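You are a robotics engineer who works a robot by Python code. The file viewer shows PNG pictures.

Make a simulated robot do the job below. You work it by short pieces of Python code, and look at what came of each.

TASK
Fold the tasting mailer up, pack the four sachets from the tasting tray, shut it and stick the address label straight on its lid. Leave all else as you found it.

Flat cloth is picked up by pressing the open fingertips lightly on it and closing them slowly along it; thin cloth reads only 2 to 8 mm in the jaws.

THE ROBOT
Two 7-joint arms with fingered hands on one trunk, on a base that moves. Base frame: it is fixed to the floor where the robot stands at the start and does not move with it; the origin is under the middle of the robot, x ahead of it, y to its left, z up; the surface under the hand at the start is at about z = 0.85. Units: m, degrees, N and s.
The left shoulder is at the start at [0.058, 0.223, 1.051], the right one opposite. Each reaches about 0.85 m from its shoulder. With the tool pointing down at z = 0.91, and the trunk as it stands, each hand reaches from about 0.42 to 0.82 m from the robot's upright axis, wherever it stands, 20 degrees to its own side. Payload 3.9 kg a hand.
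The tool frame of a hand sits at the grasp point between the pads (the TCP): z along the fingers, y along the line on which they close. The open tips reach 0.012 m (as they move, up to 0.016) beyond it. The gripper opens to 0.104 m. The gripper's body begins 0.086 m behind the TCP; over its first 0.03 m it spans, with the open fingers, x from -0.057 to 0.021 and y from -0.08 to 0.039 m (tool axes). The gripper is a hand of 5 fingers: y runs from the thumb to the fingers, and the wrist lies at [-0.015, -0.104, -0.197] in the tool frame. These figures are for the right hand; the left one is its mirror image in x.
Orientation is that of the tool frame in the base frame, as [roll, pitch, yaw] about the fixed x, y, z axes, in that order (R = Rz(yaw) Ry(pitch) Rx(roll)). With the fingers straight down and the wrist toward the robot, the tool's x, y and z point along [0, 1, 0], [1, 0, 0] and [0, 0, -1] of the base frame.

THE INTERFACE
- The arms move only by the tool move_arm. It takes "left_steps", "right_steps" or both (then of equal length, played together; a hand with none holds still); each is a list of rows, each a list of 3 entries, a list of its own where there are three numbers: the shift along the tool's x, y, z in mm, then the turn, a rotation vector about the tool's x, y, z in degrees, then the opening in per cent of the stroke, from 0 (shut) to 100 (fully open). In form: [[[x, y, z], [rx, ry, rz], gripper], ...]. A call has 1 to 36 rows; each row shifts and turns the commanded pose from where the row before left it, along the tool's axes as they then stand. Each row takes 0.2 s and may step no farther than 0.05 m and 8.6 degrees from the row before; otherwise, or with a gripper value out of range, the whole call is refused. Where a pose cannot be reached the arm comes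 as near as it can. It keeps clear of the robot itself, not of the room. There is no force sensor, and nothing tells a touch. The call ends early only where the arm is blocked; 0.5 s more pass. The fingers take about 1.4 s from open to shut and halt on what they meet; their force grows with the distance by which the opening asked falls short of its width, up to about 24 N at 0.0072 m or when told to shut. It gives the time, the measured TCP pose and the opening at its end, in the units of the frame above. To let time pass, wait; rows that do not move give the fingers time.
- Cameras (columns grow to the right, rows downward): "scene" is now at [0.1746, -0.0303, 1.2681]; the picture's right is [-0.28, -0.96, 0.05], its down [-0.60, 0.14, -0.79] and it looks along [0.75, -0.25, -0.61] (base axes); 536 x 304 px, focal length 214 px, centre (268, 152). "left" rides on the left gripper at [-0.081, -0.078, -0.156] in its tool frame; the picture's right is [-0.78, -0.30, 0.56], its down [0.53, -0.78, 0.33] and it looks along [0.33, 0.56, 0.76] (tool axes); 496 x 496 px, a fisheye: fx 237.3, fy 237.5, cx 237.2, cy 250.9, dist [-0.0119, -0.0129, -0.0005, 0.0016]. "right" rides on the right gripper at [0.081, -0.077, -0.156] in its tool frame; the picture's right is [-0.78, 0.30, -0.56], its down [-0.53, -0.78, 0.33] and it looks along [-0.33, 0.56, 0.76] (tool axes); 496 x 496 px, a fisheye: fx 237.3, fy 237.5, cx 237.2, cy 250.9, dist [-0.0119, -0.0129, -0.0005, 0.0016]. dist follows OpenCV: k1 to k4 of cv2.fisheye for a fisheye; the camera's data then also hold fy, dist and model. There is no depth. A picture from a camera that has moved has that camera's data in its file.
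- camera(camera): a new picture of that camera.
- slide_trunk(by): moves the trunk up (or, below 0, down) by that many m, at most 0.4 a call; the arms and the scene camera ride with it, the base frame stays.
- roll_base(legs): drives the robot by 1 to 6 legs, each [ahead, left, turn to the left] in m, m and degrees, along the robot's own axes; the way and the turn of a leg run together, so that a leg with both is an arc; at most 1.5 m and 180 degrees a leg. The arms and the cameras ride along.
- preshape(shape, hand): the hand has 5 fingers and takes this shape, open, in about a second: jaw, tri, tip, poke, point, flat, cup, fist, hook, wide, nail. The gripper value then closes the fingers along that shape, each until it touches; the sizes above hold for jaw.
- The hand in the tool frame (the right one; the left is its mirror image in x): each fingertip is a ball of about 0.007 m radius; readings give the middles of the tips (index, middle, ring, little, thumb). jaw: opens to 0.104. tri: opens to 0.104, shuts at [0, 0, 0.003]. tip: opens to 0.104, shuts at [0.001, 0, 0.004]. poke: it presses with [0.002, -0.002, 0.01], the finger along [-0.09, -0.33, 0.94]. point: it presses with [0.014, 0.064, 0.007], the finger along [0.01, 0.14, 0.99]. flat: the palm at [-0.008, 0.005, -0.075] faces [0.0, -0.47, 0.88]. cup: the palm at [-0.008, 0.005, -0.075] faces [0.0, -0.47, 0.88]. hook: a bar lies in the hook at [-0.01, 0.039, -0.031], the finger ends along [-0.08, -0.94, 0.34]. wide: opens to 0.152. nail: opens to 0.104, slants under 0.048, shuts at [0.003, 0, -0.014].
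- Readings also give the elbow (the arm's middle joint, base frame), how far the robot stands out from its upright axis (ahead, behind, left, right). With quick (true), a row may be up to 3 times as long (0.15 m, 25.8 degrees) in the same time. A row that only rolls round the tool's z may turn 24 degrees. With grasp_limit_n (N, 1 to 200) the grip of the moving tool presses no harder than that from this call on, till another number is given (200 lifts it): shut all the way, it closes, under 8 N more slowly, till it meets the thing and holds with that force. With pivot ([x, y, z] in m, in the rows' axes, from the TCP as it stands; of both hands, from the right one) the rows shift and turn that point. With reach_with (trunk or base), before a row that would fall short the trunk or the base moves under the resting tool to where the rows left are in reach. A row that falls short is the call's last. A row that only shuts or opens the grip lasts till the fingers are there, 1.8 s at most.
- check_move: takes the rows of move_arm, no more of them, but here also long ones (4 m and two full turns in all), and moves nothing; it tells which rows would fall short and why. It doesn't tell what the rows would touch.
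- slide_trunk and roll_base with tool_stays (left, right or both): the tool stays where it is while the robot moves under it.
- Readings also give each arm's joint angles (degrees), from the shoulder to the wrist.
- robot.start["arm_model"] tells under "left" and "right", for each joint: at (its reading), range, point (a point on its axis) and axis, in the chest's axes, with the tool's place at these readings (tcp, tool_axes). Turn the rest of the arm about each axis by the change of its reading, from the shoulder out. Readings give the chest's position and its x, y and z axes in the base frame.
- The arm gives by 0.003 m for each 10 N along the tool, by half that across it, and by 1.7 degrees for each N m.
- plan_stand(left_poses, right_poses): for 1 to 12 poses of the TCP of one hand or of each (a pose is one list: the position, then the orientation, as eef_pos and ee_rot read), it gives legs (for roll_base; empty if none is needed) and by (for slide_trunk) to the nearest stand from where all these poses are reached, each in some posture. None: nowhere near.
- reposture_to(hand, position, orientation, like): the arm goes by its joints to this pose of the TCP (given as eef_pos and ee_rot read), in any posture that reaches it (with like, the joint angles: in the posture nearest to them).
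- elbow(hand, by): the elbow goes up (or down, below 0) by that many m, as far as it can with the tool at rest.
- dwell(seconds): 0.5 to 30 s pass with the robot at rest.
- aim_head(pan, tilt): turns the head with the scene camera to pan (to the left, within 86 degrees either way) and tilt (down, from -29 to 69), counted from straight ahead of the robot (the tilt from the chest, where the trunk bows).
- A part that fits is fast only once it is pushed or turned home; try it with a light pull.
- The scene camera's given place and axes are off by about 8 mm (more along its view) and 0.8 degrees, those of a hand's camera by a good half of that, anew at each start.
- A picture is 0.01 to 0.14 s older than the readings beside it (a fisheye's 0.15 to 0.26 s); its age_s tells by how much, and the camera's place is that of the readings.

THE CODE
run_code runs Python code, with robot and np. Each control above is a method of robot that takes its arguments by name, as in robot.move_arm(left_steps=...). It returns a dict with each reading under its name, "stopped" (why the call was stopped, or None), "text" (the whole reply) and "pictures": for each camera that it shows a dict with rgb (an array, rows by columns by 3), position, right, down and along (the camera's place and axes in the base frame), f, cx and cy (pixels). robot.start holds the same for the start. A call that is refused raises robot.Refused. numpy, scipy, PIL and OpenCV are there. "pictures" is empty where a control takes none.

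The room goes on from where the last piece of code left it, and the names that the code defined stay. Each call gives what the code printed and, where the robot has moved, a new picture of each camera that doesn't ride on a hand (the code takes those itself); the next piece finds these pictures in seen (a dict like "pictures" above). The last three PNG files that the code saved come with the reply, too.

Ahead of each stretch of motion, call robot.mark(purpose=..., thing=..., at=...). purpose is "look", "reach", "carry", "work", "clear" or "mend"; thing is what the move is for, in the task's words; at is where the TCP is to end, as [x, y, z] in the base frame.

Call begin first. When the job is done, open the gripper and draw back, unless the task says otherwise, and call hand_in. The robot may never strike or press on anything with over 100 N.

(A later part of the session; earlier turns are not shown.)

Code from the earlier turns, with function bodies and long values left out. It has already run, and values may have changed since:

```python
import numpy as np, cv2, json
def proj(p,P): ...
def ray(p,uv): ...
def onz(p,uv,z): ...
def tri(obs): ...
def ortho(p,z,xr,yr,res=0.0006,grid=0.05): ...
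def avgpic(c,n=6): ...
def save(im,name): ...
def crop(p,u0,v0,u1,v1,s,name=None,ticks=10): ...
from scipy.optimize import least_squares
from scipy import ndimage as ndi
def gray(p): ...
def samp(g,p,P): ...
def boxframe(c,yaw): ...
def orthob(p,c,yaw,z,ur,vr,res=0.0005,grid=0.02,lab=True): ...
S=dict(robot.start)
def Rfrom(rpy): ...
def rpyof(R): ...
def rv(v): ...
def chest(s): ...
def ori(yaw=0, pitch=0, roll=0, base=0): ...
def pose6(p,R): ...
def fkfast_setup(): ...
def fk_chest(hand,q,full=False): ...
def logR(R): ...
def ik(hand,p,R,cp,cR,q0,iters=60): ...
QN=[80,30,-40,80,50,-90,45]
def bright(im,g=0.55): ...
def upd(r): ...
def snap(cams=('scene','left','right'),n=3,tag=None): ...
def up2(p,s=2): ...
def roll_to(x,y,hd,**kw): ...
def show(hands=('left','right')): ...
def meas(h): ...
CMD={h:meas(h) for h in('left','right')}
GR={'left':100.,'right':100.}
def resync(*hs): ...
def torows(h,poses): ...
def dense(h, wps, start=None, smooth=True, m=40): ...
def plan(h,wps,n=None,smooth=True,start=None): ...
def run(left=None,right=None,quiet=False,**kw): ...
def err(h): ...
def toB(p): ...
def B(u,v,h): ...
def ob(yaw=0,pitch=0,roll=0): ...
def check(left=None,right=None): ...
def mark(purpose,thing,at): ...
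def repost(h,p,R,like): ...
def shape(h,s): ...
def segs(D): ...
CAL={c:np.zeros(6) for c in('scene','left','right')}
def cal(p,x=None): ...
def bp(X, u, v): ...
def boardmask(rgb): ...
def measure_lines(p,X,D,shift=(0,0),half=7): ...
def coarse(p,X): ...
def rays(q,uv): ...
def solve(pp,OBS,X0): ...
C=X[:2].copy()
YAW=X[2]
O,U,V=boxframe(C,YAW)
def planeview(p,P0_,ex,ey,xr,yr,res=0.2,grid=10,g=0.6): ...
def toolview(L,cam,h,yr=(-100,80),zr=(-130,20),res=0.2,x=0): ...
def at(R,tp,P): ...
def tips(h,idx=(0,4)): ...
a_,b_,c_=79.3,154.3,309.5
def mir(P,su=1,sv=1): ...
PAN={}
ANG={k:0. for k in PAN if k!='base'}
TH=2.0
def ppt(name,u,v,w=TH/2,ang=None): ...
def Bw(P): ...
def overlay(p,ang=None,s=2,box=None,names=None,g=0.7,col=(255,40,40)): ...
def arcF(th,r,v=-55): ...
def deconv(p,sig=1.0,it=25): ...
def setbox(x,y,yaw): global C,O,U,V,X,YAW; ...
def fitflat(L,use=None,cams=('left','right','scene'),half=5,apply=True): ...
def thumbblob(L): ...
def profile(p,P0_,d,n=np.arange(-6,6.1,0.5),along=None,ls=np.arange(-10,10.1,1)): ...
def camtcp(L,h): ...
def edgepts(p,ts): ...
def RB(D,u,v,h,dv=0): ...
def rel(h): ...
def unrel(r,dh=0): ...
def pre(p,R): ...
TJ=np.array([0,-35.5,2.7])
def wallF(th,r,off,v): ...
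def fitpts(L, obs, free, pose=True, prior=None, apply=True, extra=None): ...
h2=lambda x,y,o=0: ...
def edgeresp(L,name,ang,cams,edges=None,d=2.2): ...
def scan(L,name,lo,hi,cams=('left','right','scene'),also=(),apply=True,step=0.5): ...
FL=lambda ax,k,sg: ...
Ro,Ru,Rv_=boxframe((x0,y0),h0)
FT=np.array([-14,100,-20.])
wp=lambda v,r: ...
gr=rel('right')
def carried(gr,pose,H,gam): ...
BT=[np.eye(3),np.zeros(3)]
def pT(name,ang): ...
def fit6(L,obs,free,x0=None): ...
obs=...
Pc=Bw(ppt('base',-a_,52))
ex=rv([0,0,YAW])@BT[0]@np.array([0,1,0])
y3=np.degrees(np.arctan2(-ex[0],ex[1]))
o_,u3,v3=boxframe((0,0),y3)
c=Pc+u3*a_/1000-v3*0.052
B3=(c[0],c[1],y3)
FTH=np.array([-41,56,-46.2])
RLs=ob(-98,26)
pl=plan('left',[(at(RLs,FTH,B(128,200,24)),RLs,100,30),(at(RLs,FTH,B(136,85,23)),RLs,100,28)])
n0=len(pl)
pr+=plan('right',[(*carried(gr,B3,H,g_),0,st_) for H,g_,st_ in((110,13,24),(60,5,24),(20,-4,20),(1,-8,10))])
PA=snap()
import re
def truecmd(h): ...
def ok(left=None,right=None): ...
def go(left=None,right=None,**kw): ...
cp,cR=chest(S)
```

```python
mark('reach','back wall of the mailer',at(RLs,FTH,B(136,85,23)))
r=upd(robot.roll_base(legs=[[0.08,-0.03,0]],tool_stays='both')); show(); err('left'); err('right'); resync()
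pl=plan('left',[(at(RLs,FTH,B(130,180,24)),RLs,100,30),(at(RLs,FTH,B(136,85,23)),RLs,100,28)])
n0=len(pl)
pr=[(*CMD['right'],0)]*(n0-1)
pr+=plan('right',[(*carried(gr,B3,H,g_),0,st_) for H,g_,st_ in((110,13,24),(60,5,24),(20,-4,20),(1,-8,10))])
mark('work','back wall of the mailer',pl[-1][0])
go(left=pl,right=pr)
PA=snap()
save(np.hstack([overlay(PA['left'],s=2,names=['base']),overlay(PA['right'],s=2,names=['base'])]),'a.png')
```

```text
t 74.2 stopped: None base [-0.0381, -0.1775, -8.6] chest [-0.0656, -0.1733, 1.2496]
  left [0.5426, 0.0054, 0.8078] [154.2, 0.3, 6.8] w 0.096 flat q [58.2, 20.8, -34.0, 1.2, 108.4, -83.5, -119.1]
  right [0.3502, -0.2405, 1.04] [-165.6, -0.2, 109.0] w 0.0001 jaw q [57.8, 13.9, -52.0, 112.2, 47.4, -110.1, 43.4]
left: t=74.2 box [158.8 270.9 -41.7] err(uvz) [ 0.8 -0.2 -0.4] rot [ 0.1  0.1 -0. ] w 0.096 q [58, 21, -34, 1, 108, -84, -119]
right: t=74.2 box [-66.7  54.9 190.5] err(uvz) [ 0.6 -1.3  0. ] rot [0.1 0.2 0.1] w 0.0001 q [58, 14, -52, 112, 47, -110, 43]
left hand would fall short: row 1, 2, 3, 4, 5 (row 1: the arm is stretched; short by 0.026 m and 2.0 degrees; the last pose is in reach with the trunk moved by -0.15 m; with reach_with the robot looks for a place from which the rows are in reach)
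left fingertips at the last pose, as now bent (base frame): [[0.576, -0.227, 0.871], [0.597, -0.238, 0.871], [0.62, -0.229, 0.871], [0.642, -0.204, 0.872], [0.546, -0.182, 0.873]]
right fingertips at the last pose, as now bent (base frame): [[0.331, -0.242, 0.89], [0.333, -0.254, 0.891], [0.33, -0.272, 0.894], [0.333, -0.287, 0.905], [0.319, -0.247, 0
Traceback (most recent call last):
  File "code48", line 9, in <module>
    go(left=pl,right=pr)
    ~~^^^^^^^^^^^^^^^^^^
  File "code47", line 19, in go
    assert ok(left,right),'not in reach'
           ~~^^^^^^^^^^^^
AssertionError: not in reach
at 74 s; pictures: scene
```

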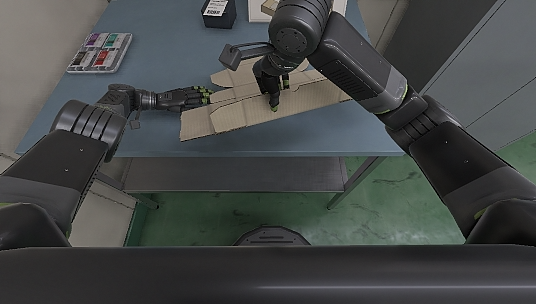

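```python
print(r['text'][:700]); print([k for k in r])
```

```text
time_s: 74.2
left_eef_pos: [0.5426, 0.0054, 0.8078]
left_ee_rot: [154.2, 0.3, 6.8]
left_gripper_width: 0.096
left_shape: flat
left_fingertips: [[-0.0115, 0.0965, -0.0251], [0.0101, 0.1061, -0.0206], [0.0328, 0.0981, -0.0244], [0.0544, 0.0763, -0.0361], [-0.0409, 0.0562, -0.0462]]
left_joint angles: [58.2, 20.8, -34.0, 1.2, 108.4, -83.5, -119.1]
left_elbow: [0.2898, 0.106, 1.0976]
right_eef_pos: [0.3502, -0.2405, 1.04]
right_ee_rot: [-165.6, -0.2, 109.0]
right_gripper_width: 0.0001
right_shape: jaw
right_fingertips: [[0.0028, 0.0029, 0.004], [-0.0098, 0.003, 0.0036], [-0.0271, -0.0023, -0.0007], [-0.042, 0.001, -0.0124], [-0.0013, -0.0095, 0.003]]
right_joint angles: [57.8, 13.9, -52.0, 112.2
['stopped', 'text', 'time_s', 'left_eef_pos', 'left_ee_rot', 'left_gripper_width', 'left_shape', 'left_fingertips', 'left_joint angles', 'left_elbow', 'right_eef_pos', 'right_ee_rot', 'right_gripper_width', 'right_shape', 'right_fingertips', 'right_joint angles', 'right_elbow', 'trunk travel left (down, up)', 'robot x, y, heading', 'stands out', 'chest position', 'chest axes', 'head pan, tilt', 'cut short', 'pictures']
at 74 s; pictures: none, as the robot has not moved
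```

```python
print(r['cut short']); tips('left',(0,1,2,3,4)); d=Ru*0.08-Rv_*0.03; print(d@U,d@V)
PA=snap(); save(bright(np.hstack([up2(PA['left']),up2(PA['right'])]),0.7),'a.png')
```

```text
leg 1
    left idx tool [-11.5  96.5 -25.1] box [145.8 195.2  23. ]
    left mid tool [ 10.1 106.1 -20.6] box [167.1 184.1  23. ]
    left ring tool [ 32.8  98.1 -24.4] box [190.  192.4  22.8]
    left lit tool [ 54.4  76.3 -36.1] box [212.2 216.6  23.7]
    left thumb tool [-40.9  56.2 -46.2] box [117.5 241.4  24.6]
0.06818020453604269 -0.05149232670430985
at 74 s; pictures: a.png
```

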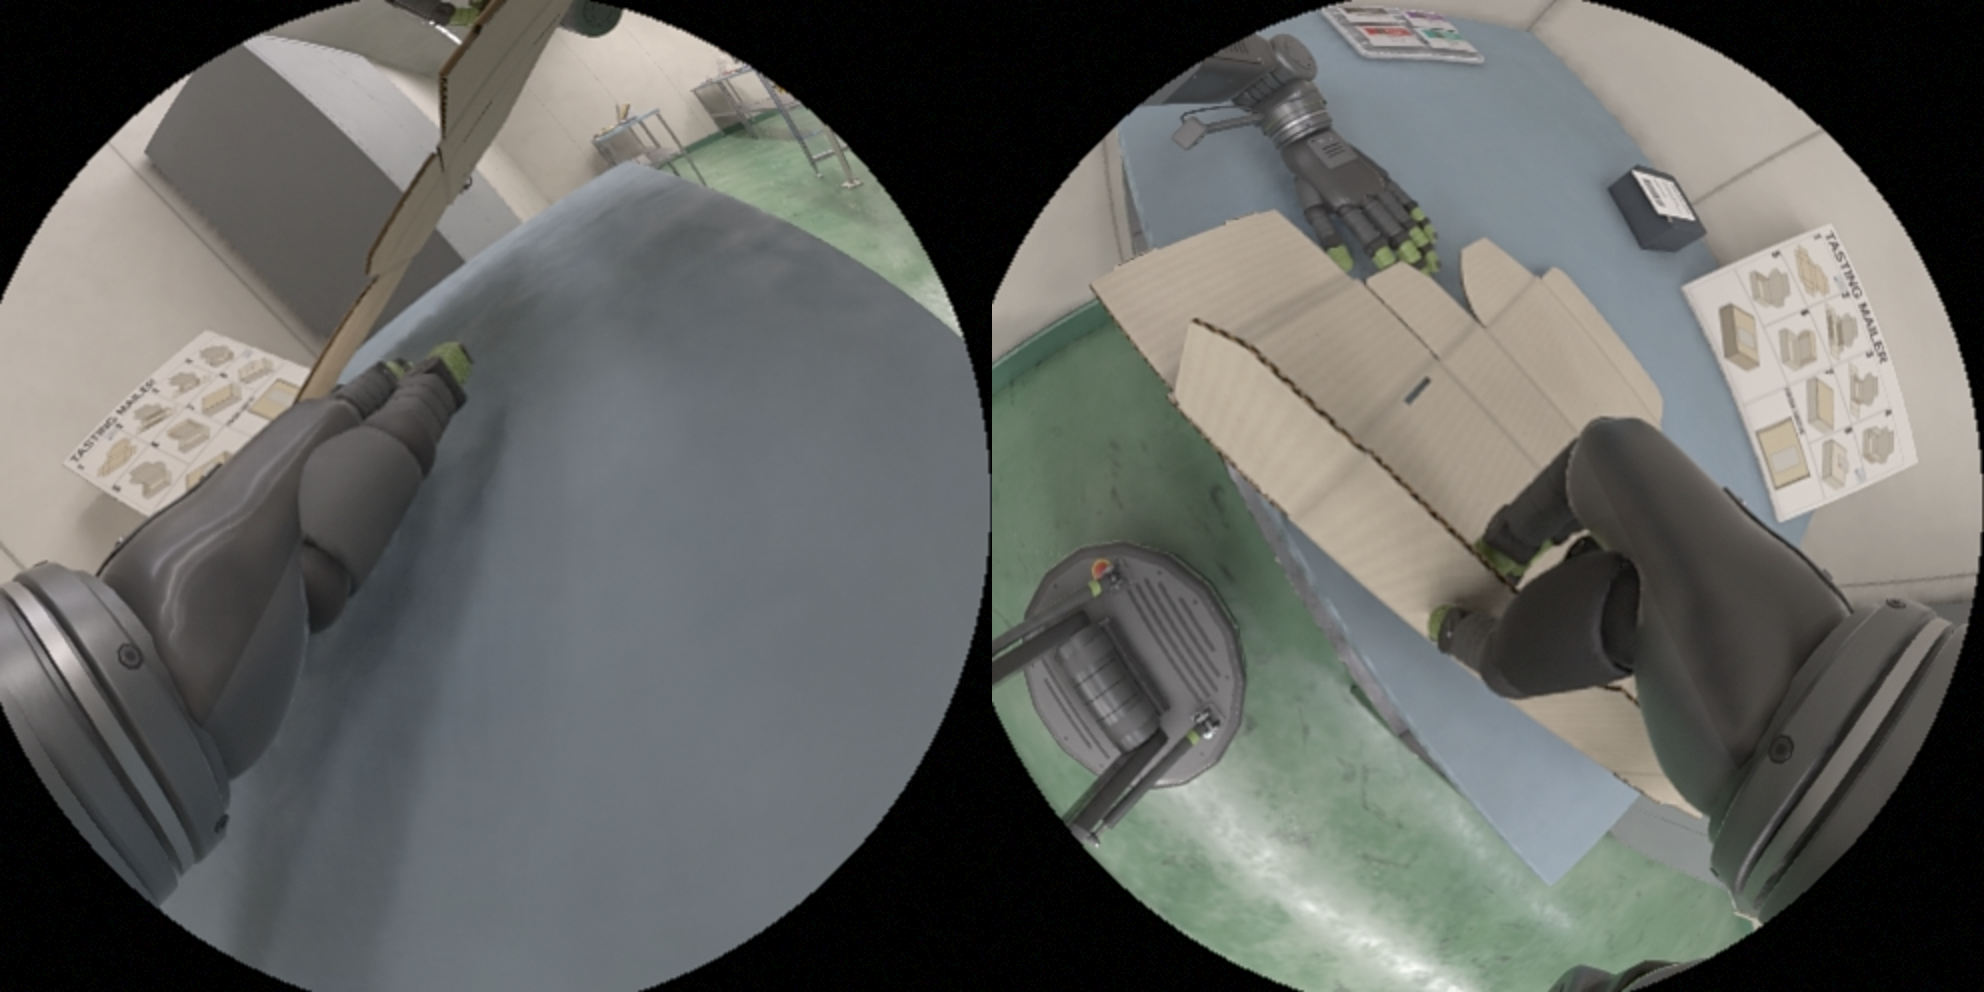

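```python
r=upd(robot.roll_base(legs=[[0.08,-0.012,0]],tool_stays='right')); print(r.get('cut short')); show(); resync(); tips('left',(1,3,4))
pl=plan('left',[(at(RLs,FTH,B(150,170,24)),RLs,100,30),(at(RLs,FTH,B(136,85,23)),RLs,100,28)])
n0=len(pl)
pr=[(*CMD['right'],0)]*(n0-1)
pr+=plan('right',[(*carried(gr,B3,H,g_),0,st_) for H,g_,st_ in((110,13,24),(60,5,24),(20,-4,20),(1,-8,10))])
mark('work','back wall of the mailer',pl[-1][0])
go(left=pl,right=pr)
PA=snap()
save(np.hstack([overlay(PA['left'],s=2,names=['base']),overlay(PA['right'],s=2,names=['base'])]),'a.png')
```

```text
None
t 79.6 stopped: None base [0.0383, -0.1988, -8.4] chest [0.0118, -0.1958, 1.25]
  left [0.6199, -0.0174, 0.8088] [154.2, 0.3, 6.8] w 0.096 flat q [57.6, 21.1, -33.9, 2.4, 108.5, -83.3, -118.5]
  right [0.3495, -0.2385, 1.0386] [-165.7, -0.2, 109.0] w 0.0001 jaw q [57.9, 13.3, -58.5, 125.8, 50.1, -115.3, 58.7]
    left mid tool [ 10.1 106.1 -20.6] box [240.4 150.5  24. ]
    left lit tool [ 54.4  76.3 -36.1] box [285.5 183.   24.7]
    left thumb tool [-40.9  56.2 -46.2] box [190.8 207.8  25.6]
left: t=83.4 box [181.3 109.6 -44.8] err(uvz) [ 0.5  0.5 -1.7] rot [-0.1 -0.1 -0.2] w 0.096 q [43, 20, -35, 40, 104, -71, -98]
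right: t=83.4 box [-88.3  50.2  44.5] err(uvz) [-0.1 -1.8  1.4] rot [-0.4 -0.   0.2] w 0.0001 q [43, 27, -93, 133, -6, -94, 80]
at 83 s; pictures: scene, a.png
```

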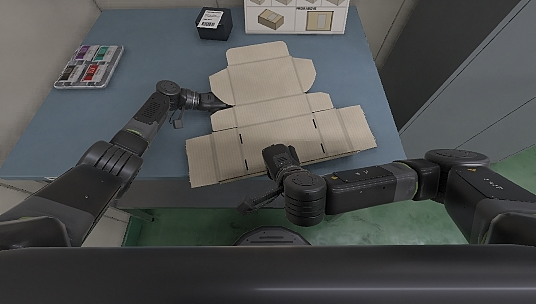

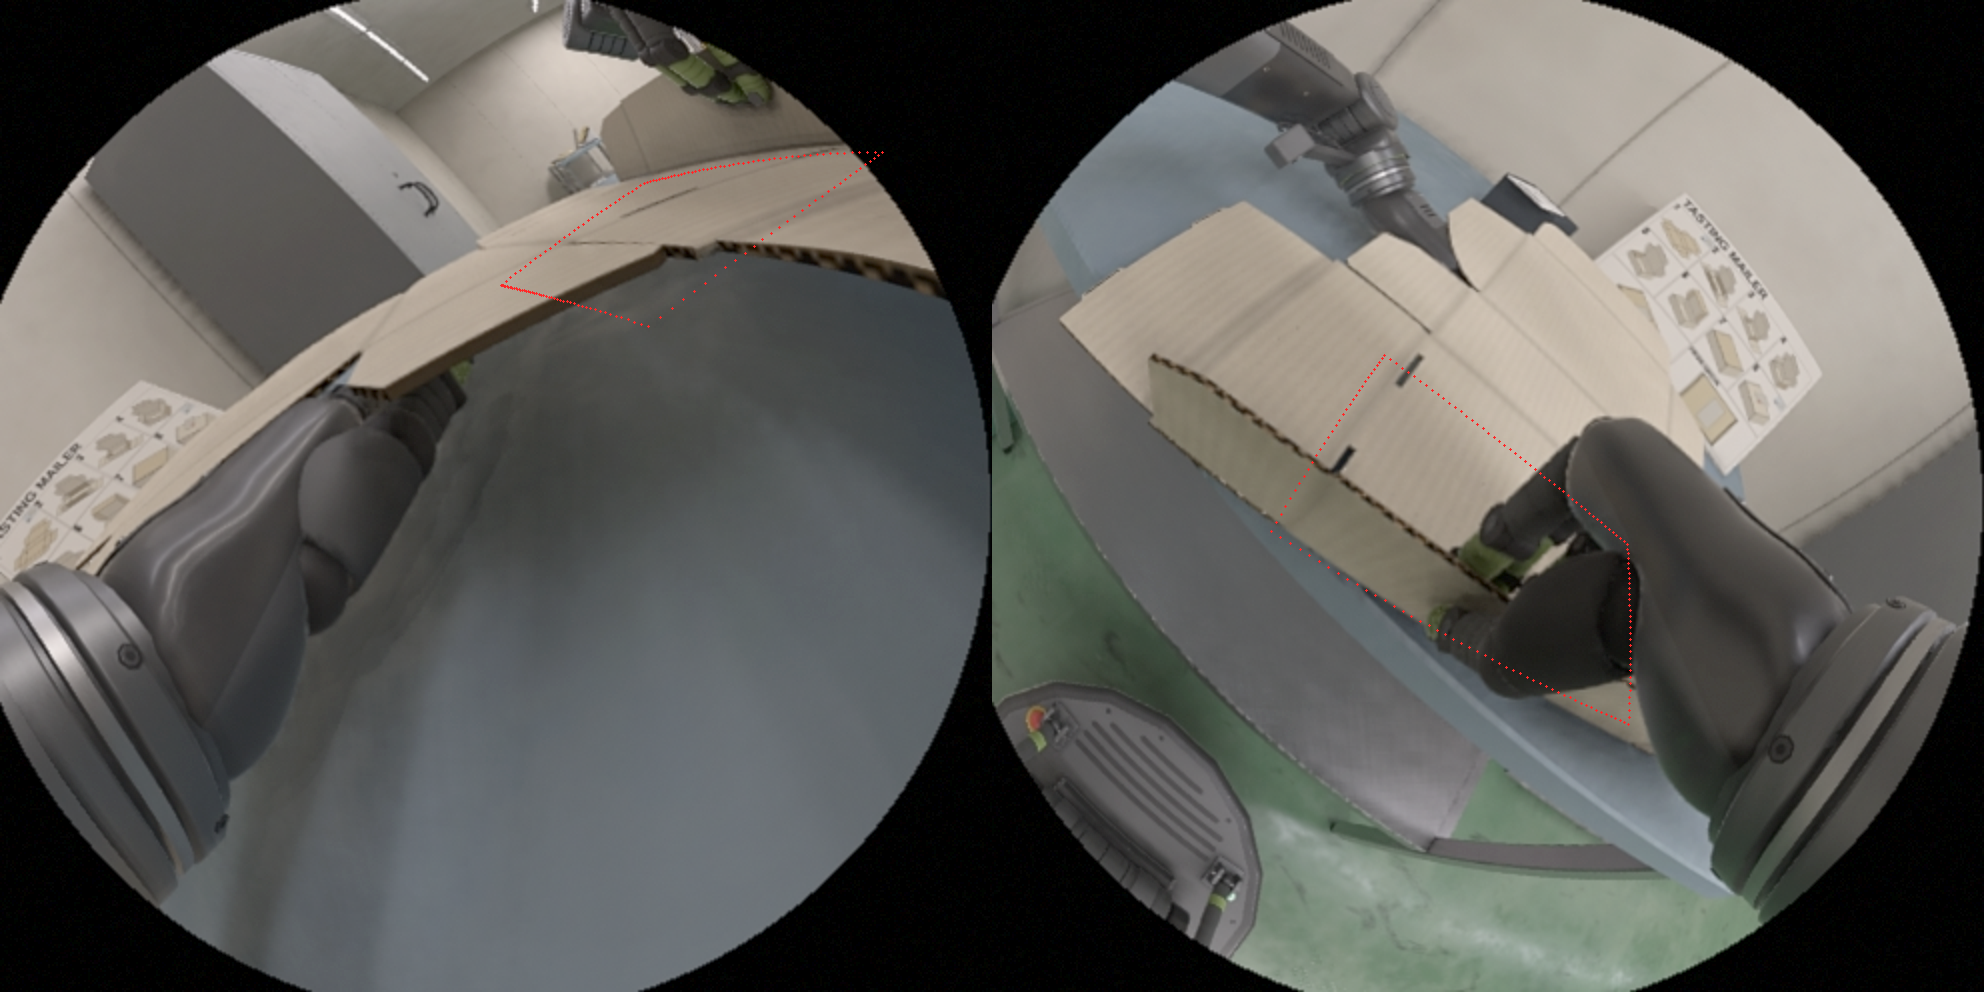

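```python
obs=[('right','Il',(-74,280.3),h2(1061,319,992)),('right','Il',(74,280.3),h2(1243,202,992)),('right','base',(26,117.2),h2(1399,383,992)),('right','base',(58,117.2),h2(1420,356,992)),('right','base',(-26,117.2),h2(1351,449,992)),
('right','Dl',(282,179),h2(1474,198,992)),('right','Fel',(-136.5,196),h2(1153,356,992)),('left','Kel',(136.5,196),h2(384,392)),('left','Kel',(86,196),h2(664,254)),('right','lid',(c_,112),h2(1532,232,992)),('right','Kel',(136.5,196),h2(1385,234,992)),
('scene','Il',(-74,280.3),(191,187.5)),('scene','Ir',(-74,-280.3),(377,146)),('scene','Ir',(74,-280.3),(359,105.5)),('scene','Dr',(282,-179),(311,59))]
fit6(PA,obs,['F','K','lid','Il','Ir'],[0,0,10,0,-8,0])
for nm,u,v in[('base',-a_,120),('base',-a_,52),('base',-a_,-120),('base',a_,120),('base',a_,-120),('K',140,85),('T',381,90),('Il',74,280)]: print(nm,u,v,np.round(ppt(nm,u,v)))
save(np.hstack([overlay(PA['left'],s=2),overlay(PA['right'],s=2)]),'a.png')
```

```text
t [-4.6 -7.8 15. ] r [ 1.2 -9.7 -3.3] {'F': 82.6, 'K': 1.3, 'lid': 1.9, 'Il': -1.7, 'Ir': 6.1} res [-1.6, 0.4, -0.1, -0.4, -0.8, 2.0, 0.2, 0.5, 0.6, -0.1, -0.7, -1.0, -0.4, -0.5, 0.3, -0.2, -3.6, 0.3, -0.2, 0.1, -0.9, -0.1, -0.4, 0.2, -0.4, 0.4, 0.0, -0.6, 0.2, -0.1]
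base -79.3 120 [-76. 117.   6.]
base -79.3 52 [-80.  49.   4.]
base -79.3 -120 [ -90. -123.   -1.]
base 79.3 120 [ 80. 107.  32.]
base 79.3 -120 [  67. -132.   26.]
K 140 85 [138.  69.  43.]
T 381 90 [372.  59.  97.]
Il 74 280 [ 84. 267.  34.]
at 83 s; pictures: a.png
```

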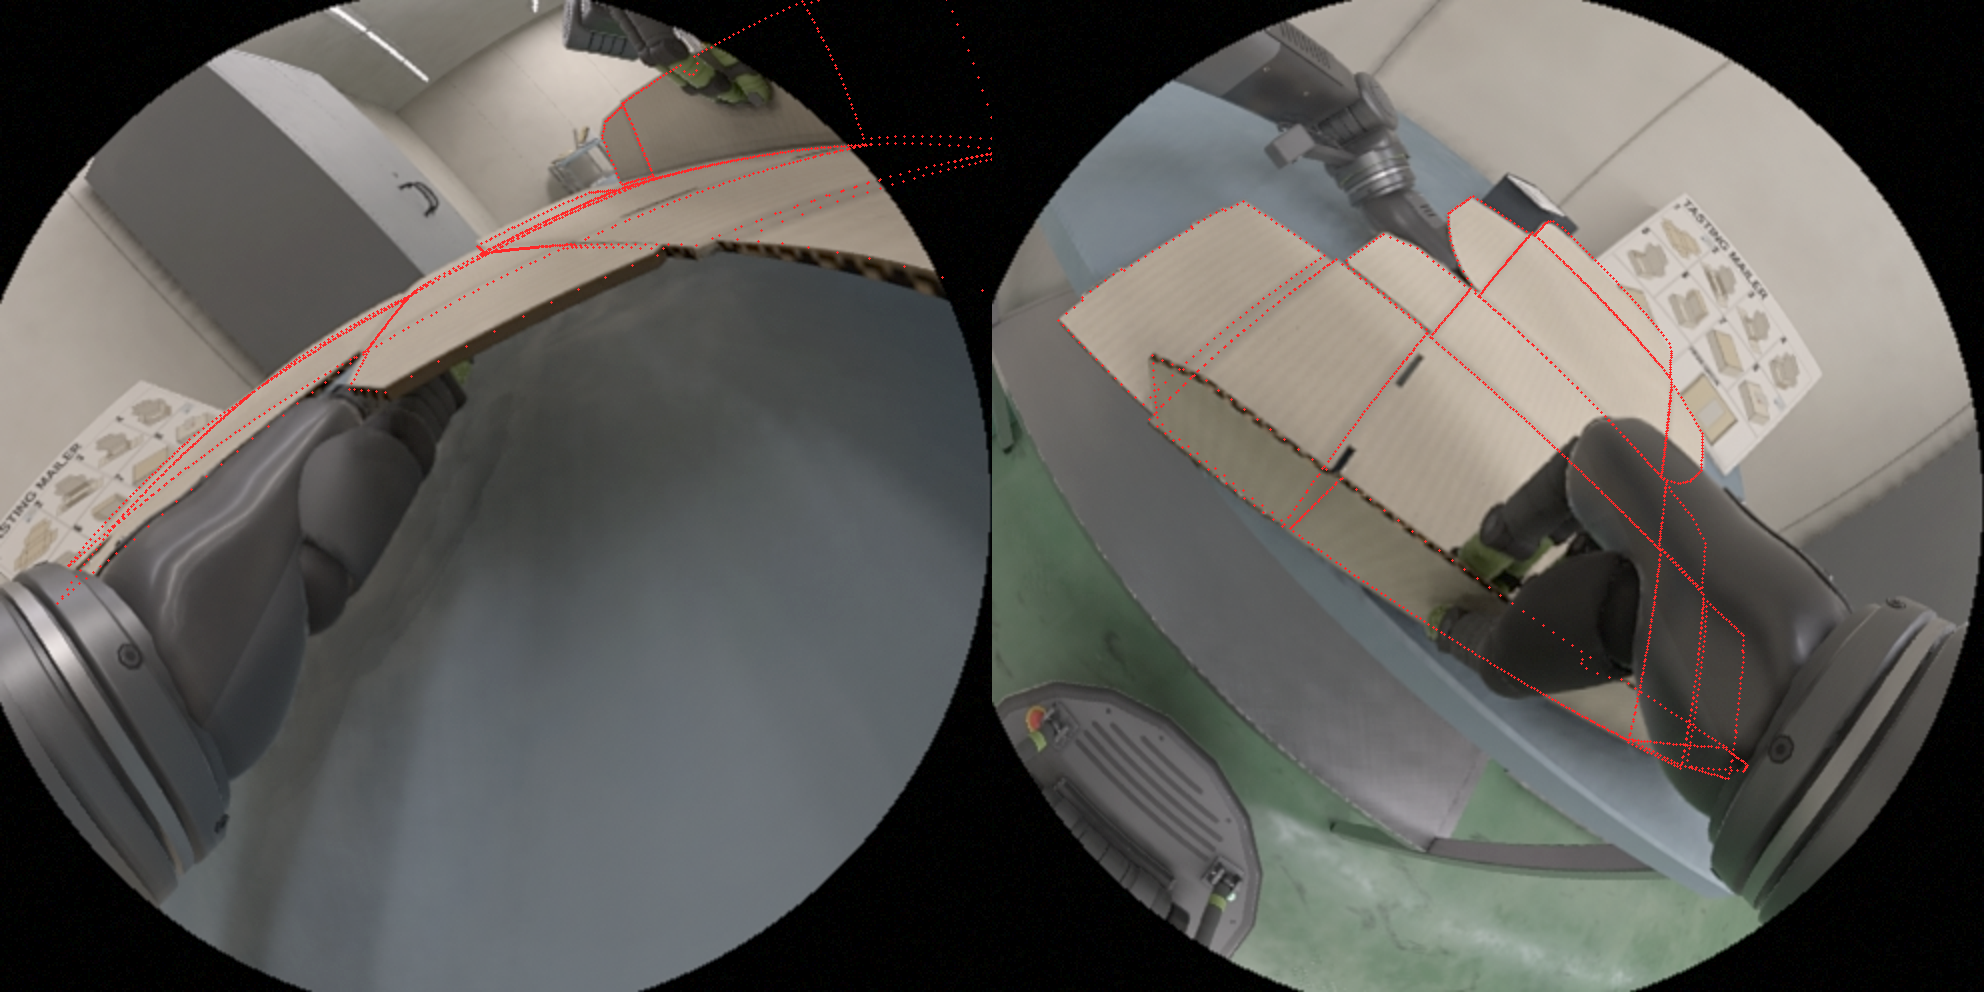

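```python
def reframe(pt=(-a_,52)):
    Pc=Bw(ppt('base',*pt)); ex=rv([0,0,YAW])@BT[0]@np.array([0,1,0]); y3=np.degrees(np.arctan2(-ex[0],ex[1]))
    o_,u3,v3=boxframe((0,0),y3); c=Pc-u3*pt[0]/1000-v3*pt[1]/1000
    setbox(c[0],c[1],y3); BT[0]=np.eye(3); BT[1]=np.zeros(3); print('box',C,YAW)
reframe(); ANG.update(K=30,lid=0,F=85,Il=0,Ir=0)
RHo=ob(0,6); RLs=ob(-97,26)
pr=[(*CMD['right'],22),(*CMD['right'],45)]
pr+=plan('right',[(B(-68,55,30),RHo,62,12),(B(-65,55,14),RHo,62,8),(B(-65,55,2.5),RHo,62,5)],start=pr[-1])
pl=[(*CMD['left'],100)]*3+plan('left',[(at(RLs,FTH,B(135,88,23)),RLs,100)],n=4)
mark('work','base of the mailer',pr[-1][0])
go(left=pl,right=pr,grasp_limit_n=200); tips('right',(0,1,2,4)); tips('left',(0,4))
PA=snap()
save(np.hstack([overlay(PA['left'],s=2),overlay(PA['right'],s=2)]),'a.png')
```

```text
box [ 0.42158675 -0.29331085] 4.9827915782254255
left: t=87.3 box [178.4 110.9 -44.6] err(uvz) [-0.9 -1.9 -1.5] rot [-0.1 -0.1  0.3] w 0.096 q [46, 17, -36, 34, 104, -73, -101]
right: t=87.3 box [-63.1  53.   11. ] err(uvz) [ 1.9 -2.   8.5] rot [ 0.2 -1.7  0. ] w 0.0639 q [43, 25, -91, 124, -2, -89, 81]
    right idx tool [ 5.9 38.8  3.1] box [-24.3  58.9  13.1]
    right mid tool [-11.2  39.4   2.7] box [-23.7  41.8  13.6]
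    right ring tool [-27.7  39.8  -0.1] box [-23.7  25.3  16.3]
    right thumb tool [  0.  -39.8   2.9] box [-102.2   53.     2.8]
    left idx tool [-11.8  96.3 -23.8] box [157.7  36.8  19.1]
    left thumb tool [-40.9  56.2 -46.2] box [134.2  85.8  21.5]
at 87 s; pictures: scene, a.png
```

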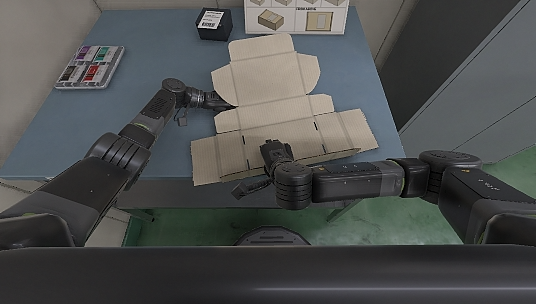

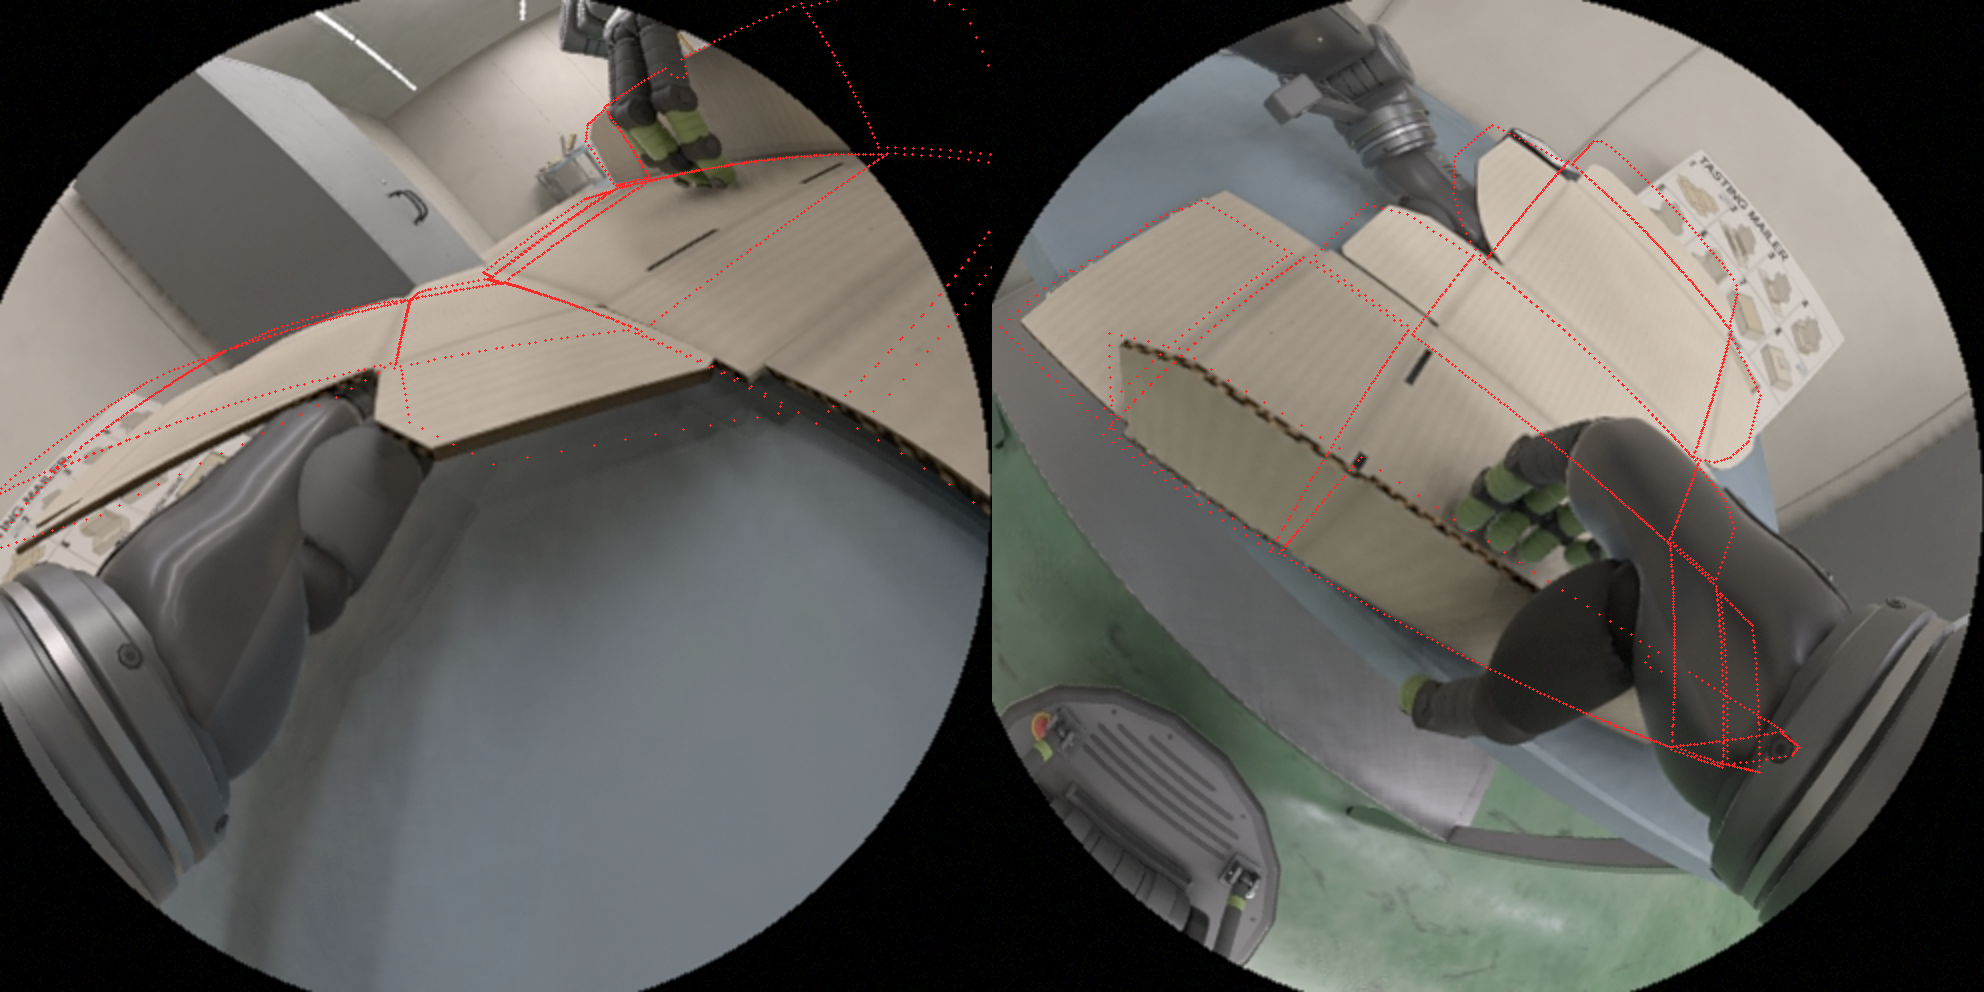

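```python
from matplotlib.path import Path as MPath
def freeedges(name,step=4):
    poly=PAN[name][3]; pts=[];tan=[]
    for i in range(len(poly)):
        A_,B_=np.array(poly[i],float),np.array(poly[(i+1)%len(poly)],float); hin=False
        for nm2 in [name]+[k for k in PAN if PAN[k][0]==name]:
            _,hp2,ax2,_=PAN[nm2]
            if hp2 is None: continue
            j=0 if ax2[1] else 1
            if abs(A_[j]-hp2[j])<0.5 and abs(B_[j]-hp2[j])<0.5: hin=True
        if hin or np.linalg.norm(A_-B_)<4: continue
        n=max(1,int(np.linalg.norm(A_-B_)/step)); s=(np.arange(n)+0.5)/n
        pts.append(A_+s[:,None]*(B_-A_)); tan.append(np.tile((B_-A_)/np.linalg.norm(B_-A_),(n,1)))
    if name=='base':
        for su in(-1,1):
            for sv in(-1,1):
                us=np.arange(29,56,2.); pts.append(np.c_[su*us,np.full(len(us),sv*117.2)]); tan.append(np.tile([1.,0],(len(us),1)))
    return np.vstack(pts),np.vstack(tan)
FE={k:freeedges(k) for k in PAN}; PP={k:MPath(np.array(PAN[k][3])) for k in PAN}
def prep(p):
    if 'q' not in p or p.get('qv') is not CAL[p['cam']]:
        p['q']=cal(p); p['qv']=CAL[p['cam']]; p['g']=cv2.GaussianBlur(gray(p),(0,0),0.5); f=p['rgb'].astype(np.float32)
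        p['w']=cv2.GaussianBlur(np.clip((f[...,0]-f[...,2])/(f.mean(2)+10)*8,0,1)*(f[...,0]>f[...,1]-3),(0,0),0.5)
def icp(L,free=(),pose=True,cams=('left','right','scene'),names=None,Rs=(12,8,5,3,3),six=False,verbose=True,tie=None):
    names=list(names or PAN); free=list(free); x=np.r_[np.zeros(6),[ANG[k] for k in free]]; x0=x.copy(); B0=(BT[0].copy(),BT[1].copy())
    act=np.r_[[pose,pose,pose and six,pose and six,pose and six,pose],np.ones(len(free))].astype(bool)
    def model(x):
        BT[0]=rv(x[3:6])@B0[0]; BT[1]=B0[1]+x[:3]; ang={**ANG,**dict(zip(free,x[6:]))}
        for k,k2 in (tie or {}).items(): ang[k]=ang[k2]
        T={k:pT(k,ang) for k in PAN}
        P=np.vstack([np.c_[FE[k][0],np.full(len(FE[k][0]),TH/2)]@T[k][0].T+T[k][1] for k in names])
        D=np.vstack([np.c_[FE[k][1],np.zeros(len(FE[k][0]))]@T[k][0].T for k in names]); return P,D,T
    own=np.concatenate([[k]*len(FE[k][0]) for k in names])
    for Rr in Rs:
        P,D,T=model(x); rowsJ=[];rowsr=[];ws=[];who=[]
        dP=[(model(x+np.eye(len(x))[j]*0.2)[0]-P)/0.2 for j in np.where(act)[0]]
        for c in cams:
            p=L[c]; prep(p); q=p['q']; cb=toB(q['position']); vis=np.ones(len(P),bool)
            for k in PAN:
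                R,t=T[k]; cl=R.T@(cb-t); Pl=(P-t)@R; den=cl[2]-Pl[:,2]; s=(TH/2-Pl[:,2])/np.where(abs(den)<1e-6,1e-6,den)
                hit=Pl+s[:,None]*(cl-Pl); far=s*np.linalg.norm(cl-Pl,axis=1)>4
                vis&=~((s>0)&(s<1)&far&(own!=k)&PP[k].contains_points(hit[:,:2]))
            uv=proj(q,Bw(P)); tt=proj(q,Bw(P+D))-uv; ln=np.linalg.norm(tt,axis=1); tt/=ln[:,None]+1e-9; nn=tt[:,::-1]*[1,-1]
            dist=np.linalg.norm(P-cb,axis=1)/1000; dd=np.where(own=='base',1.8,1)*np.maximum(2.2 if c!='scene' else 1.5,0.0017*p['f']/dist)
            Rc=Rr*(0.45 if c=='scene' else 1); off=np.arange(-Rc,Rc+0.01,0.25 if c=='scene' else 0.5)
            def sm(im,o): X_=uv[:,None,:]+(off[None,:]+o[:,None])[...,None]*nn[:,None,:]; return ndi.map_coordinates(im,[X_[...,1],X_[...,0]],order=1,cval=0)
            g0,g1,g2=sm(p['g'],0*dd),sm(p['g'],dd),sm(p['g'],-dd); w0,w1,w2=sm(p['w'],0*dd),sm(p['w'],dd),sm(p['w'],-dd)
            mn=np.minimum(g1,g2); rs=np.clip(mn-g0,0,45)/30*np.maximum(w1,w2)+0.7*np.abs(w1-w2)*(mn>50)*np.clip(1-np.abs(g0-(g1+g2)/2)/(np.abs(g1-g2)+10),0.2,1)*np.clip(1.2-np.abs(w0-0.5),0,1)
            rs=ndi.gaussian_filter1d(rs,1,axis=1)*(1-0.25*np.abs(off)/Rc); i=rs.argmax(1); best=rs.max(1)
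            g_=vis&(best>0.22)&(i>0)&(i<len(off)-1)&(ln>0.15*p['f']/dist/1000)
            J=np.stack([((proj(q,Bw(P+d))-uv)*nn).sum(1) for d in dP],1)
            rowsJ.append(J[g_]); rowsr.append(off[i][g_]); ws.append((np.minimum(best,1)*np.minimum(1,ln))[g_]); who.append(own[g_])
        J=np.vstack(rowsJ); r_=np.concatenate(rowsr); w=np.concatenate(ws); who=np.concatenate(who); dx=np.zeros(J.shape[1]); sc_=max(1.0,Rr/4)
        for it in range(8):
            ww=w/(1+((r_-J@dx)/sc_)**2); Hs=J.T@(J*ww[:,None])+0.05*np.eye(len(dx)); dx=np.linalg.solve(Hs,J.T@(ww*r_))
        x[act]+=dx
    model(x); ANG.update(zip(free,map(float,x[6:])))
    for k,k2 in (tie or {}).items(): ANG[k]=ANG[k2]
    inl=np.abs(r_-J@dx)<1.2
    if verbose: print('moved',np.round(x[[0,1,5]] if not six else x[:6],1),{k:(round(ANG[k],1),int((inl&(who==k)).sum())) for k in free},'inliers',int(inl.sum()),'/',len(inl))
    if pose and not six:
        c=O+(U*BT[1][0]+V*BT[1][1])/1000; yy=np.degrees(np.arctan2(BT[0][1,0],BT[0][0,0])); setbox(c[0],c[1],YAW+yy); BT[0]=np.eye(3); BT[1]=np.zeros(3)
def ov(L,name='a.png',**kw): save(np.hstack([overlay(L['left'],s=2,**kw),overlay(L['right'],s=2,**kw)]),name)
ANG['F']=83
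icp(PA,['F','K','lid'],cams=('right','scene'),Rs=(16,12,8,5,3)); icp(PA,['F','K','lid','Kel','Dl'],Rs=(6,4,3)); print(C,YAW); ov(PA)
```

```text
Traceback (most recent call last):
  File "code54", line 2, in <module>
    from matplotlib.path import Path as MPath
ModuleNotFoundError: No module named 'matplotlib'
at 87 s; pictures: none, as the robot has not moved
```

```python
class MPath:
    def __init__(s,P): s.P=np.asarray(P,float)
    def contains_points(s,X):
        x,y=X[:,0],X[:,1]; ins=np.zeros(len(X),bool); P=s.P
        for i in range(len(P)):
            (x1,y1),(x2,y2)=P[i],P[(i+1)%len(P)]
            if y1!=y2: ins^=((y1>y)!=(y2>y))&(x<(x2-x1)*(y-y1)/(y2-y1)+x1)
        return ins
import linecache
src=''.join(linecache.getlines('code54')); print(len(src))
if src: exec(src.replace('from matplotlib.path import Path as MPath',''))
```

```text
4996
Traceback (most recent call last):
  File "code55", line 12, in <module>
    if src: exec(src.replace('from matplotlib.path import Path as MPath',''))
            ~~~~^^^^^^^^^^^^^^^^^^^^^^^^^^^^^^^^^^^^^^^^^^^^^^^^^^^^^^^^^^^^^
ValueError: need at least one array to concatenate
at 87 s; pictures: none, as the robot has not moved
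```

```python
src2=src.replace('from matplotlib.path import Path as MPath','').replace("poly=PAN[name][3]; pts=[];tan=[]","poly=PAN[name][3]; pts=[np.zeros((0,2))];tan=[np.zeros((0,2))]").replace("own=np.concatenate([[k]*len(FE[k][0]) for k in names])","own=np.array([k for k in names for _ in range(len(FE[k][0]))])")
exec(src2)
```

```text
moved [ 0.4 -7.  -1.2] {'F': (80.3, 57), 'K': (39.9, 0), 'lid': (-17.3, 0)} inliers 640 / 736
moved [-0.4 -0.3 -0.1] {'F': (80.4, 60), 'K': (40.9, 0), 'lid': (-17.9, 0), 'Kel': (-0.5, 51), 'Dl': (-3.8, 91)} inliers 697 / 784
[ 0.42225524 -0.30051709] 3.6313867562609308
at 87 s; pictures: a.png
```

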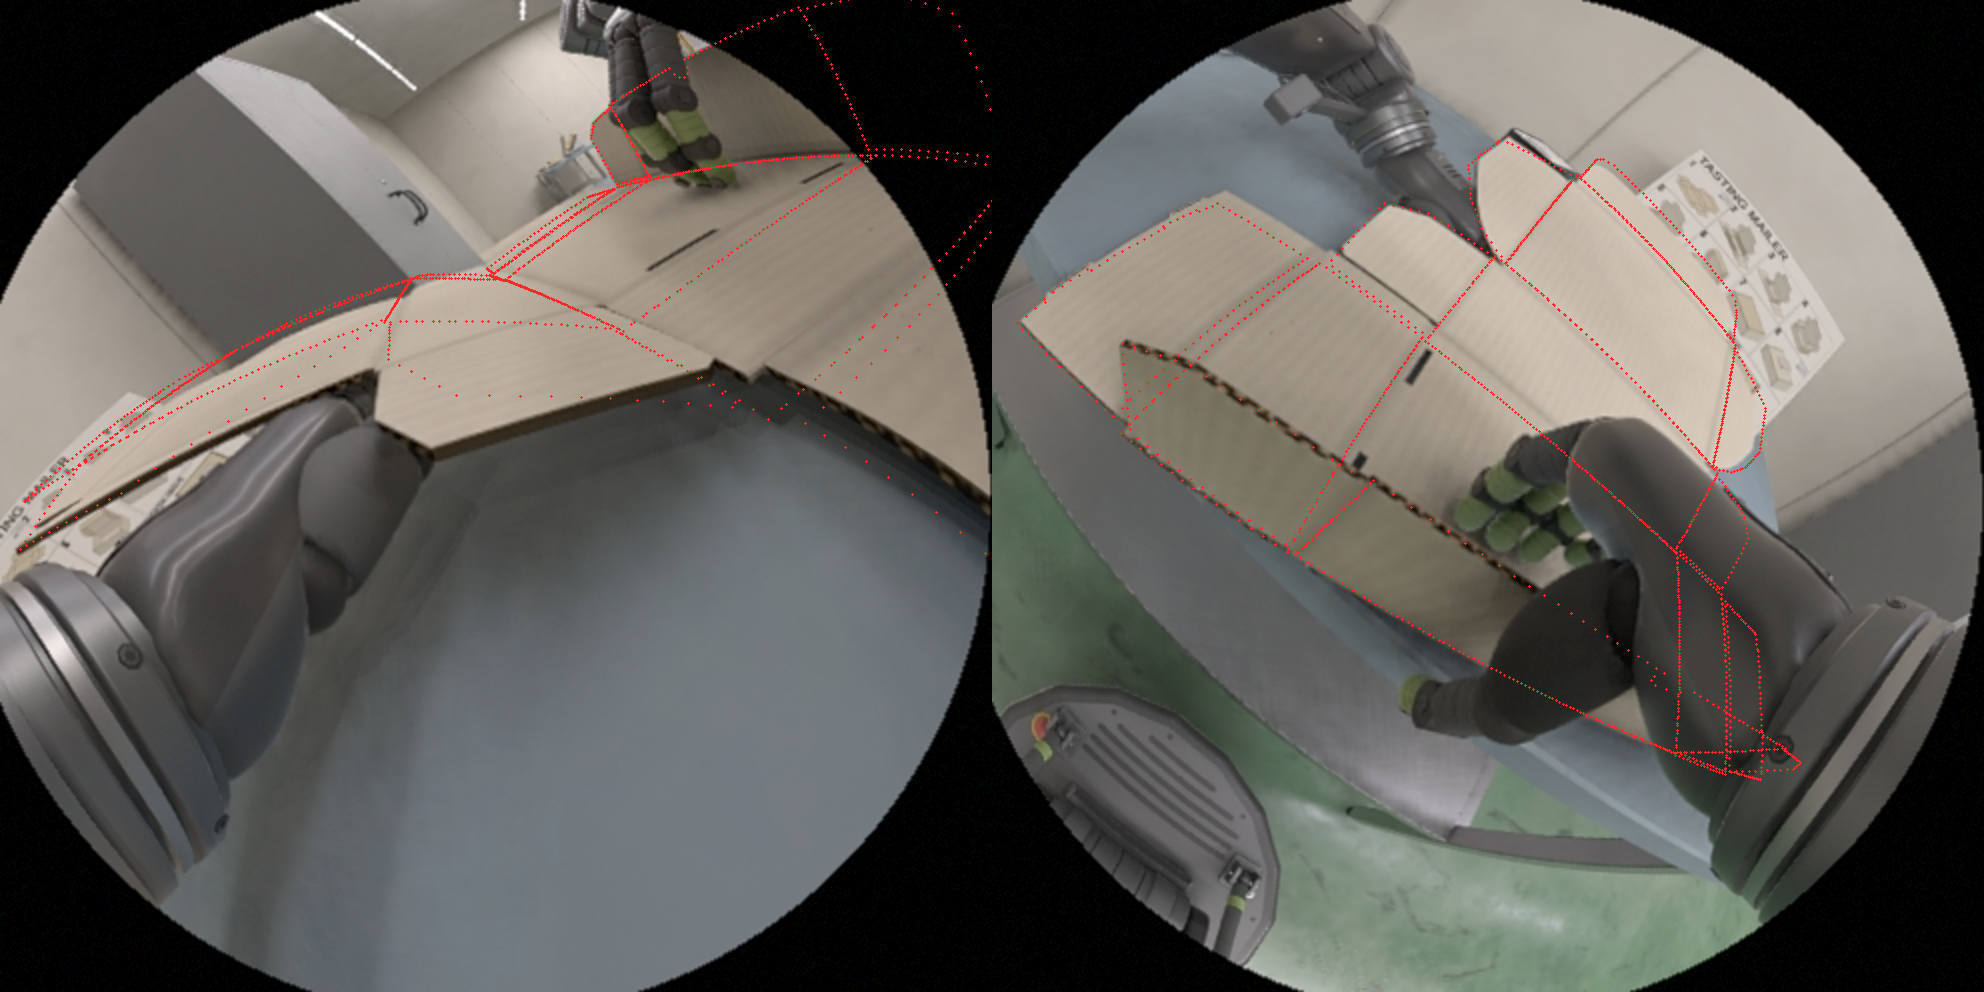

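```python
ANG.update(K=20,lid=0,F=84,Kel=0,Dl=0)
obs=[('right','Il',(-74,280.3),h2(1022,320,992)),('right','Il',(74,280.3),h2(1226,192,992)),('right','base',(26,117.2),h2(1409,382,992)),('right','base',(58,117.2),h2(1429,351,992)),('right','base',(-26,117.2),h2(1363,455,992)),
('right','Dl',(282,179),h2(1510,140,992)),('right','Fel',(-136.5,196),h2(1124,343,992)),('left','Kel',(136.5,196),h2(433,453)),('left','Kel',(86,196),h2(710,372)),('right','lid',(c_,112),h2(1577,179,992)),('right','Kel',(136.5,196),h2(1385,207,992)),
('left','base',(58,117.2),h2(648,268)),('left','base',(26,117.2),h2(716,231)),('left','Ol',(80.5,200.6),h2(750,378)),('left','Dl',(282,179),h2(18,549)),
('scene','Il',(-74,280.3),(194.5,186)),('scene','Ir',(-74,-280.3),(377,148)),('scene','Ir',(74,-280.3),(359.5,109))]
fit6(PA,obs,['F','K','lid','Il','Ir','Kel','Dl'],[0,0,3,0,-2,0])
icp(PA,['F','K','lid','Kel','Dl','Il','Ir'],six=True,Rs=(5,4,3))
for nm,u,v in[('base',-a_,120),('base',-a_,52),('base',-a_,-120),('base',a_,120),('base',a_,-120),('base',-25,50),('K',140,85)]: print(nm,u,v,np.round(ppt(nm,u,v),1))
tips('right',(0,1)); tips('left',(0,4)); ov(PA)
```

```text
t [-0.6 -0.8  6.4] r [-0.5 -3.3 -0.3] {'F': 83.5, 'K': 19.0, 'lid': 3.2, 'Il': 0.7, 'Ir': -4.3, 'Kel': 0.3, 'Dl': 5.0} res [-1.5, 0.3, -0.8, -0.4, -1.0, 2.0, -0.3, 1.1, -0.0, 0.9, -1.7, -1.3, -0.8, -0.8, 0.4, -0.1, -1.1, 0.0, -1.1, -0.5, 1.1, 0.5, 0.0, 1.7, -0.4, 0.1, -1.7, -0.4, -2.2, 0.5, -1.0, -0.4, 1.6, 0.7, 0.4, 0.7]
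moved [ 0.2  0.9  0.4  0.1 -0.7  0.2] {'F': (84.0, 56), 'K': (17.9, 0), 'lid': (2.0, 0), 'Kel': (-0.8, 87), 'Dl': (7.2, 100), 'Il': (0.1, 134), 'Ir': (-1.4, 66)} inliers 960 / 1048
base -79.3 120 [-79.3 120.3   1.5]
base -79.3 52 [-79.5  52.3   2. ]
base -79.3 -120 [ -79.9 -119.7    3.1]
base 79.3 120 [ 78.9 120.   12.5]
base 79.3 -120 [  78.3 -120.    14.1]
base -25 50 [-25.3  50.2   5.7]
K 140 85 [135.2  85.   35.4]
    right idx tool [ 5.9 38.8  3.1] box [-25.9  65.5  13.1]
    right mid tool [-11.2  39.4   2.7] box [-24.9  48.5  13.6]
    left idx tool [-11.8  96.3 -23.8] box [156.6  47.8  19.1]
    left thumb tool [-40.9  56.2 -46.2] box [131.9  96.1  21.5]
at 87 s; pictures: a.png
```

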